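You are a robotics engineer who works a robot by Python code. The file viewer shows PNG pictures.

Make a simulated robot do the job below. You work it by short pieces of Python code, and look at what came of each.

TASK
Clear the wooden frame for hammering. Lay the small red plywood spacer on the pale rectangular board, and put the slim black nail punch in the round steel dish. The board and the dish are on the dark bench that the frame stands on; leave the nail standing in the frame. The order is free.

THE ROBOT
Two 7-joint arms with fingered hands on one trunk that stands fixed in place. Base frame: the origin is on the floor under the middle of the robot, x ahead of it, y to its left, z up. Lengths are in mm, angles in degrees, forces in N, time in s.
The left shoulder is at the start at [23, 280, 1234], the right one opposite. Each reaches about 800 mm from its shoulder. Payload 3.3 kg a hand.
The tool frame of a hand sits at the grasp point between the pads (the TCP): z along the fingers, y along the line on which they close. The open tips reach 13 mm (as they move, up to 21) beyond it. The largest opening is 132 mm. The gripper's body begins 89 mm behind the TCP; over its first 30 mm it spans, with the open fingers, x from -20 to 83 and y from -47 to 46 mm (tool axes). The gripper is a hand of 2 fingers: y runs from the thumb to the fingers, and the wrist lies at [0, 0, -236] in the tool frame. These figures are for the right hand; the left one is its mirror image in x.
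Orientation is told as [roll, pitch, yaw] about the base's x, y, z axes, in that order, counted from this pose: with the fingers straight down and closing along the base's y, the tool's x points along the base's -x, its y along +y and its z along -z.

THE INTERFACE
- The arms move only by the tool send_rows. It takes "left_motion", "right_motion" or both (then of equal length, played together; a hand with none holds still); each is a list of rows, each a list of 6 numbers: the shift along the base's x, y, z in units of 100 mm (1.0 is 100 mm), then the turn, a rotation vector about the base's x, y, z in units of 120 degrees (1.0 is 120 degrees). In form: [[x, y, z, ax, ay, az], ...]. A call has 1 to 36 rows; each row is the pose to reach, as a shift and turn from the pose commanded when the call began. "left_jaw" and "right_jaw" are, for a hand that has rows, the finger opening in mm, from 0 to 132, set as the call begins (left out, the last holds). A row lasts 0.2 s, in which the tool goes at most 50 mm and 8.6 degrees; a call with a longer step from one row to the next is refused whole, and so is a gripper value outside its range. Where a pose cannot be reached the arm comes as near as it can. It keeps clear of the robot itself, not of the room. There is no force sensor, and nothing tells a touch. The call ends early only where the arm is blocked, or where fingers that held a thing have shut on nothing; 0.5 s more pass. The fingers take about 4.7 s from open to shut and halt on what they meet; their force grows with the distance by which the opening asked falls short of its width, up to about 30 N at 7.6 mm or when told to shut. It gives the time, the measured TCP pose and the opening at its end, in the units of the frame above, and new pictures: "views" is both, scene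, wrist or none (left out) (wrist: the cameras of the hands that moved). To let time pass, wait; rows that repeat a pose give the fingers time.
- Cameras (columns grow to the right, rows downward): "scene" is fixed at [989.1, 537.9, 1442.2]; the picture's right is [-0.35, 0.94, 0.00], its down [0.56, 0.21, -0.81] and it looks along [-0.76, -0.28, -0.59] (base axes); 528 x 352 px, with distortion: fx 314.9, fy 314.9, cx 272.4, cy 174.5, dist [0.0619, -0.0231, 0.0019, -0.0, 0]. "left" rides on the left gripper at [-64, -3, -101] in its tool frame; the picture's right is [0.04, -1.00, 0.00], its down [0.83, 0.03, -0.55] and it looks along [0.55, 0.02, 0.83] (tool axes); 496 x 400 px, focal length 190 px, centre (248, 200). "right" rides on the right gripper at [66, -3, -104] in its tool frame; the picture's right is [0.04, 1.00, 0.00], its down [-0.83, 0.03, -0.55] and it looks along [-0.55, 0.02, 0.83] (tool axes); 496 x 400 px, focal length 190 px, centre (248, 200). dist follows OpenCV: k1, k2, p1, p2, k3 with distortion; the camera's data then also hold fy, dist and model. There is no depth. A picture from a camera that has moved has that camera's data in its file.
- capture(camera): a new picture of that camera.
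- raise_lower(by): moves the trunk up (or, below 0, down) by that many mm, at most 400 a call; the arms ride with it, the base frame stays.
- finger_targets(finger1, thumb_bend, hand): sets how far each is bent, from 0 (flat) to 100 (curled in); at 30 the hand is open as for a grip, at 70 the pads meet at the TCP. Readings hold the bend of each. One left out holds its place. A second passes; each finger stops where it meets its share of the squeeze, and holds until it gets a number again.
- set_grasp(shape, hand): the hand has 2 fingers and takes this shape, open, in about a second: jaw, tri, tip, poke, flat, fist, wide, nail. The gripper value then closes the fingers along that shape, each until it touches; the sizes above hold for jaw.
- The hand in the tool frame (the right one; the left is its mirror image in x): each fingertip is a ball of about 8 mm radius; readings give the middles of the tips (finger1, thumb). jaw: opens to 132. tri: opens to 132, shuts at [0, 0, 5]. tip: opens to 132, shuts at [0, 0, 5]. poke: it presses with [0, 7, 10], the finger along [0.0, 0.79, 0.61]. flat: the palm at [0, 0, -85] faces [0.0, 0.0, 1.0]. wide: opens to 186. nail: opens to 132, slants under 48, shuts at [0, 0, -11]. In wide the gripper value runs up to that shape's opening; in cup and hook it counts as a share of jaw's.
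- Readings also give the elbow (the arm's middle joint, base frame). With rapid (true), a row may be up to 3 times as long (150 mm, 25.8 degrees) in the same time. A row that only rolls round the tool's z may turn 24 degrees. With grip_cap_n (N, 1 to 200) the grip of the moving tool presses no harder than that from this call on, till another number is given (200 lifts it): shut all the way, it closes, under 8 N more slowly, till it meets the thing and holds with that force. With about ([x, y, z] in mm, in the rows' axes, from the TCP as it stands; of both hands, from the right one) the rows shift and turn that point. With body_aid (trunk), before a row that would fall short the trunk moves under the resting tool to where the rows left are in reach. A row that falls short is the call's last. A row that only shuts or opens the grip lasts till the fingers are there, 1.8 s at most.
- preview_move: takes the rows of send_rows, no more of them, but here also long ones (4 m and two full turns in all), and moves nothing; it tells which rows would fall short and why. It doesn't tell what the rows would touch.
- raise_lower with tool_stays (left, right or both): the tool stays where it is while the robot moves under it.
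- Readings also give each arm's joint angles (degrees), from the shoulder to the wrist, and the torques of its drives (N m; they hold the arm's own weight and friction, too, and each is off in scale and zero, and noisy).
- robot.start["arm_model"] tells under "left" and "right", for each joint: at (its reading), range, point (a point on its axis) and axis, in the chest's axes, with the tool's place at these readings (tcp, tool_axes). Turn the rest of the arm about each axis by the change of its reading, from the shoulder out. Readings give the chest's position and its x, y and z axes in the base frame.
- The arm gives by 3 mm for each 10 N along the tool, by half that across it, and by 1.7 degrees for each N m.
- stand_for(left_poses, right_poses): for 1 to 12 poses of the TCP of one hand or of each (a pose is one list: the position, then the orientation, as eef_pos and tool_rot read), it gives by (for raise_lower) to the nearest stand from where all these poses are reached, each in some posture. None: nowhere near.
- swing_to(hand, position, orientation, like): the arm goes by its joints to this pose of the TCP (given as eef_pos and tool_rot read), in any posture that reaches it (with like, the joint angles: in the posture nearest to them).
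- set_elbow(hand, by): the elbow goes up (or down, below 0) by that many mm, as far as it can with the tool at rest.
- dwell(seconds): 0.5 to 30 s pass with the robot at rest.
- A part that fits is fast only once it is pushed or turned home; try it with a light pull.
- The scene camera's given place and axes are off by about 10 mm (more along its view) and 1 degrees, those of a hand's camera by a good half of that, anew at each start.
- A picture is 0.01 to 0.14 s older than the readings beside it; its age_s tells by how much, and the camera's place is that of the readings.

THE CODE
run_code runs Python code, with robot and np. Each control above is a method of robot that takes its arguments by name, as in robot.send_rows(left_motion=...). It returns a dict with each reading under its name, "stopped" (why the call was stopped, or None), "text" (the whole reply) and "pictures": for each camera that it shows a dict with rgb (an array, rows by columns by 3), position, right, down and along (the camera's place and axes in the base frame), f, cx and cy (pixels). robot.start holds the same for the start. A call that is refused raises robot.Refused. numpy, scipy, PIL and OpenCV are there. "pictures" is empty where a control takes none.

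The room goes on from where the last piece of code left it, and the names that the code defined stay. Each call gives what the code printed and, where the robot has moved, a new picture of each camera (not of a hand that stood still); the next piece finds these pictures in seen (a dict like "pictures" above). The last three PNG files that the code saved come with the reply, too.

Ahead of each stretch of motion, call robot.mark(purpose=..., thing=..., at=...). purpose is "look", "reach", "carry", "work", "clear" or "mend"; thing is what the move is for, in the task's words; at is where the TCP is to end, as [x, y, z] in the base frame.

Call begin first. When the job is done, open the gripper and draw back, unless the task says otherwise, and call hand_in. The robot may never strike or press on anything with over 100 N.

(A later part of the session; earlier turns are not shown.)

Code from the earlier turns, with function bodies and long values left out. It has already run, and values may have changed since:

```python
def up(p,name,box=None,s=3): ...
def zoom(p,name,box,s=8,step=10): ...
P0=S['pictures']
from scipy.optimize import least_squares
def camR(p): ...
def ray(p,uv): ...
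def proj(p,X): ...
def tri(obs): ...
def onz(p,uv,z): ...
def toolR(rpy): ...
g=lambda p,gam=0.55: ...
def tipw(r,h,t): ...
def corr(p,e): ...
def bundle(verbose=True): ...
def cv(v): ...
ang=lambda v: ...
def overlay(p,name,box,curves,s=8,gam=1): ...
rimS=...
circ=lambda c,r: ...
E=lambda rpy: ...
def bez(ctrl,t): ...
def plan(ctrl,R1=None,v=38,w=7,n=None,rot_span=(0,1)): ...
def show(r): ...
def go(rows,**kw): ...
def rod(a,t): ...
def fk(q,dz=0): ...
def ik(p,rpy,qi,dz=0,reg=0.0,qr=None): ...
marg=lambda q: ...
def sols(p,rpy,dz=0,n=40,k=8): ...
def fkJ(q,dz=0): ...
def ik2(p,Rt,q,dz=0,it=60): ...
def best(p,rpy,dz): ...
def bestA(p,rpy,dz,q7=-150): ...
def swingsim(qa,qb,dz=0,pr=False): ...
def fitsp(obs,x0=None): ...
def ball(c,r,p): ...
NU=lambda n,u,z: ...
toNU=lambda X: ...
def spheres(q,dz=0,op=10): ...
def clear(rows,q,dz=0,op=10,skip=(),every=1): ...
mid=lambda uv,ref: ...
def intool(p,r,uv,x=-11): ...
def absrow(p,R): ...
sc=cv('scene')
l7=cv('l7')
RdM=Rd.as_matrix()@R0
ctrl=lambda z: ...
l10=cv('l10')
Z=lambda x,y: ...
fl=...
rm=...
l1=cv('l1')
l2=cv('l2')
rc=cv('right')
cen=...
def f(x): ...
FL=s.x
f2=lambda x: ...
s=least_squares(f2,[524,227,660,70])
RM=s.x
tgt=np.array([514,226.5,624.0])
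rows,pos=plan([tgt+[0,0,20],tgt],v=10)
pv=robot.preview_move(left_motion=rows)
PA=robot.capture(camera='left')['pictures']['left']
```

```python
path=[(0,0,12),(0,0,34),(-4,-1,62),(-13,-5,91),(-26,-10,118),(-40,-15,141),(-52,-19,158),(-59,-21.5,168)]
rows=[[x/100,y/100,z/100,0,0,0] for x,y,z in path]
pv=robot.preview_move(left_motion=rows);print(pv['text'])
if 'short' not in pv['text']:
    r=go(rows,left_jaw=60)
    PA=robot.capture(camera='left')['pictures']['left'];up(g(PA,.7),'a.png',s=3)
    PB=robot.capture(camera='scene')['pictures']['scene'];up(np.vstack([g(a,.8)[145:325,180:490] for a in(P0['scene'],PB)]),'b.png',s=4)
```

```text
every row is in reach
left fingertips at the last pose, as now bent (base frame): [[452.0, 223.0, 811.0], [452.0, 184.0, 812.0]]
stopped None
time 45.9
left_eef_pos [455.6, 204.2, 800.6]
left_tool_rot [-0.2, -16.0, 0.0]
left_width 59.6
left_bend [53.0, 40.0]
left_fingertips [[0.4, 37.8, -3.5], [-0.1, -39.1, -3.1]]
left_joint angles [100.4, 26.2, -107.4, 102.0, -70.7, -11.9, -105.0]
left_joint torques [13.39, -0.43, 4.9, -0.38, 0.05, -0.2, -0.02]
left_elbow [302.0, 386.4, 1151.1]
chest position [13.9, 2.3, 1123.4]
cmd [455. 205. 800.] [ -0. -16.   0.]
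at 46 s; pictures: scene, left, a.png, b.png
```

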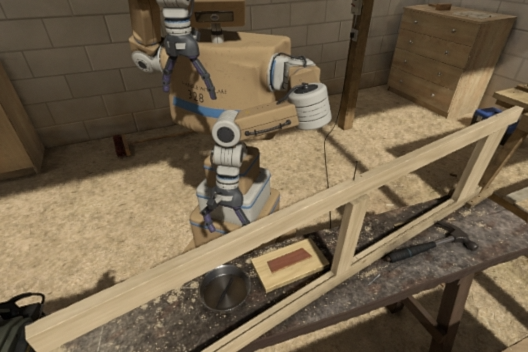

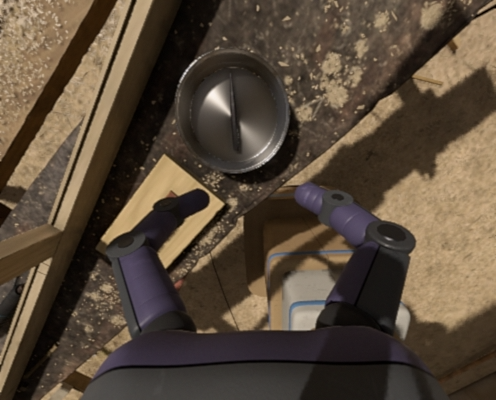

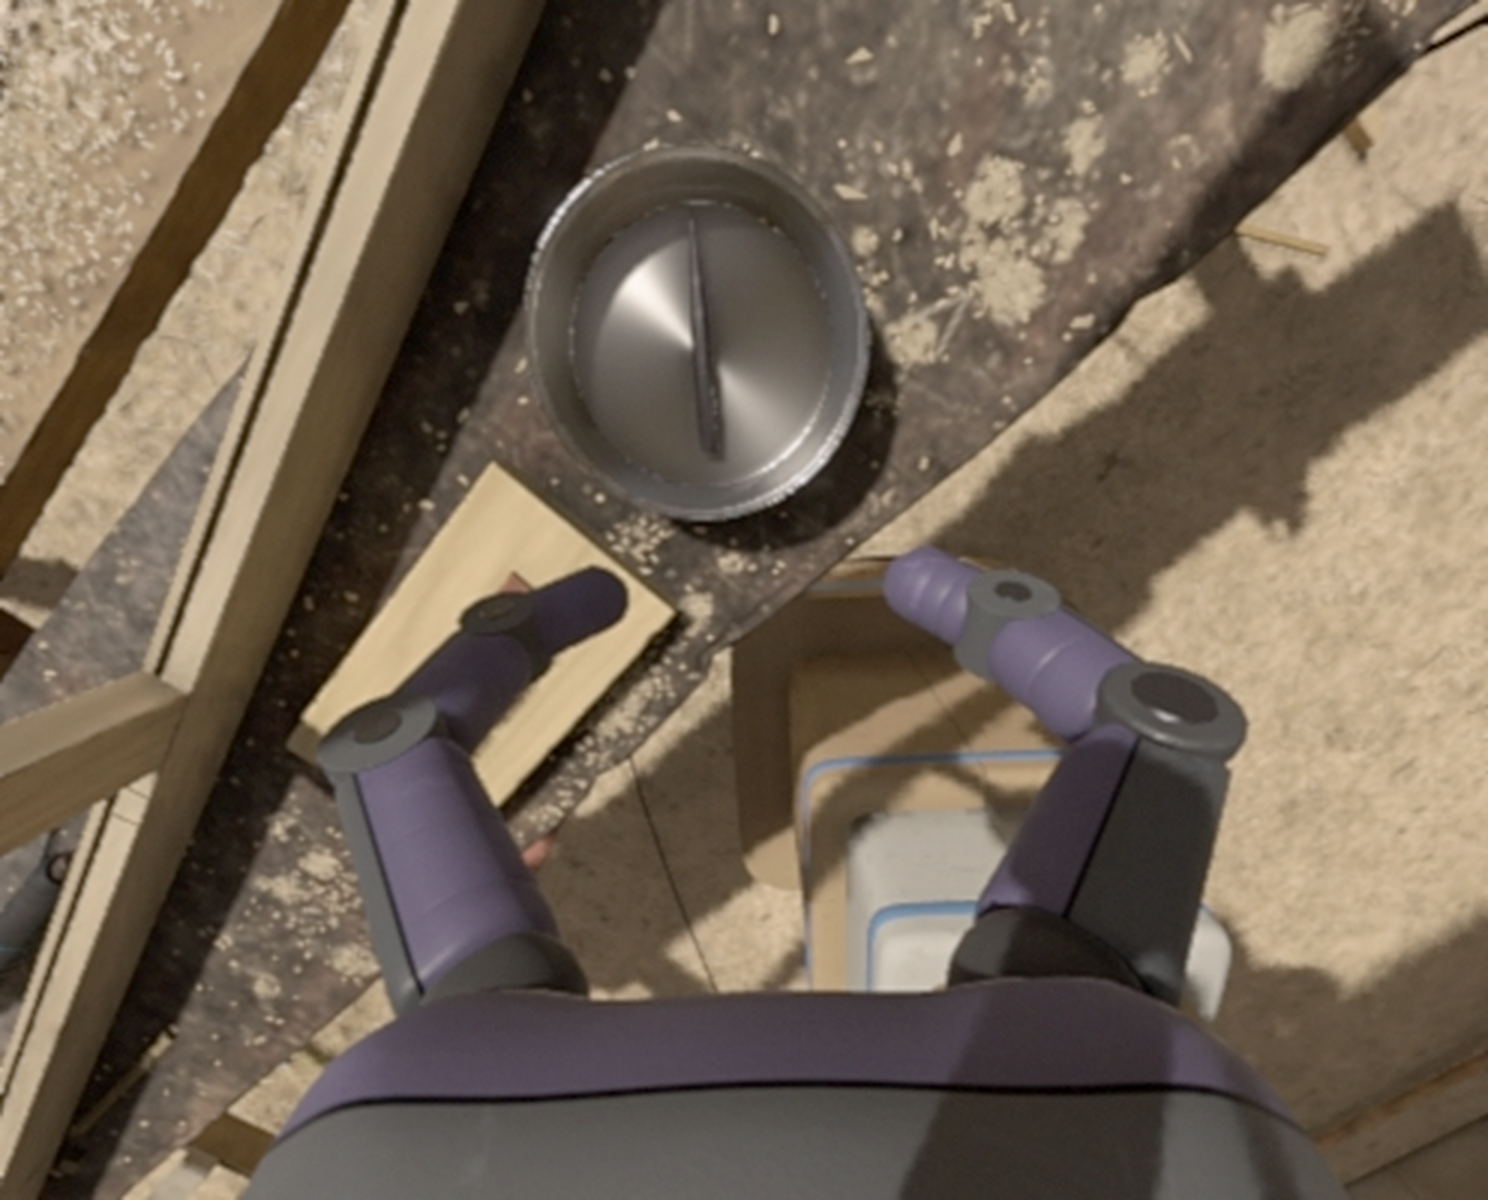

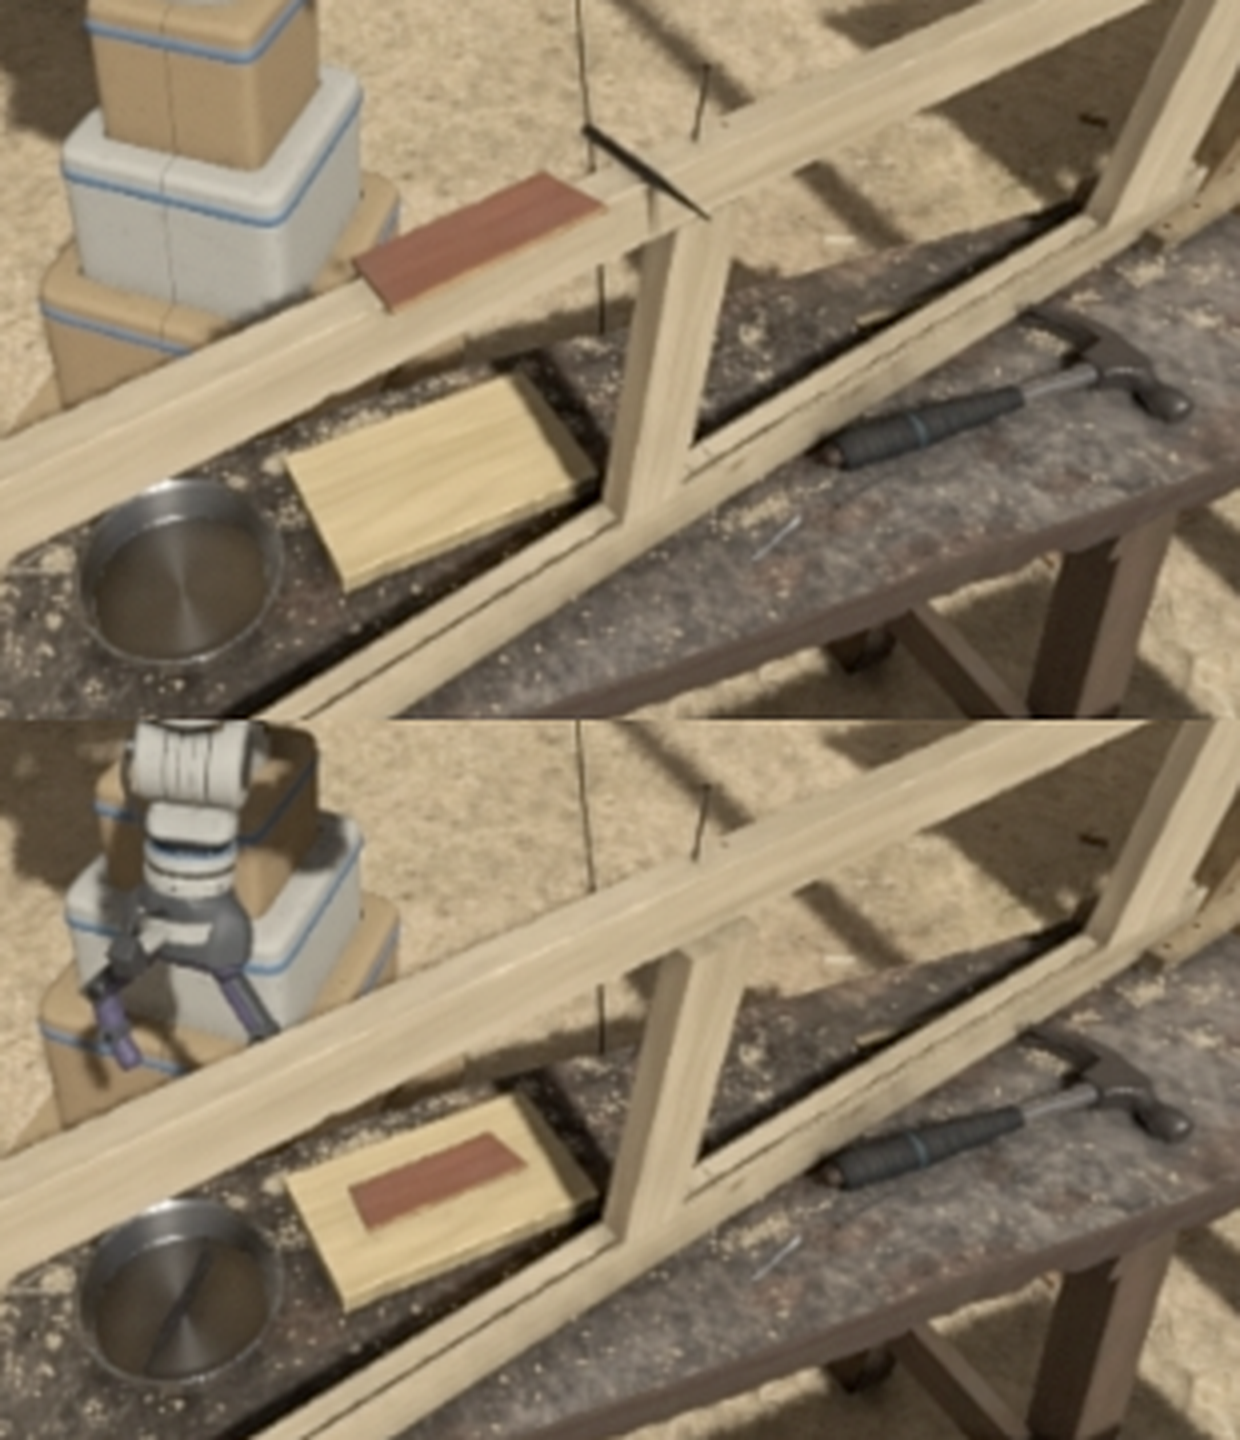

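Request:
hand_in()

```text
Handed in.
```

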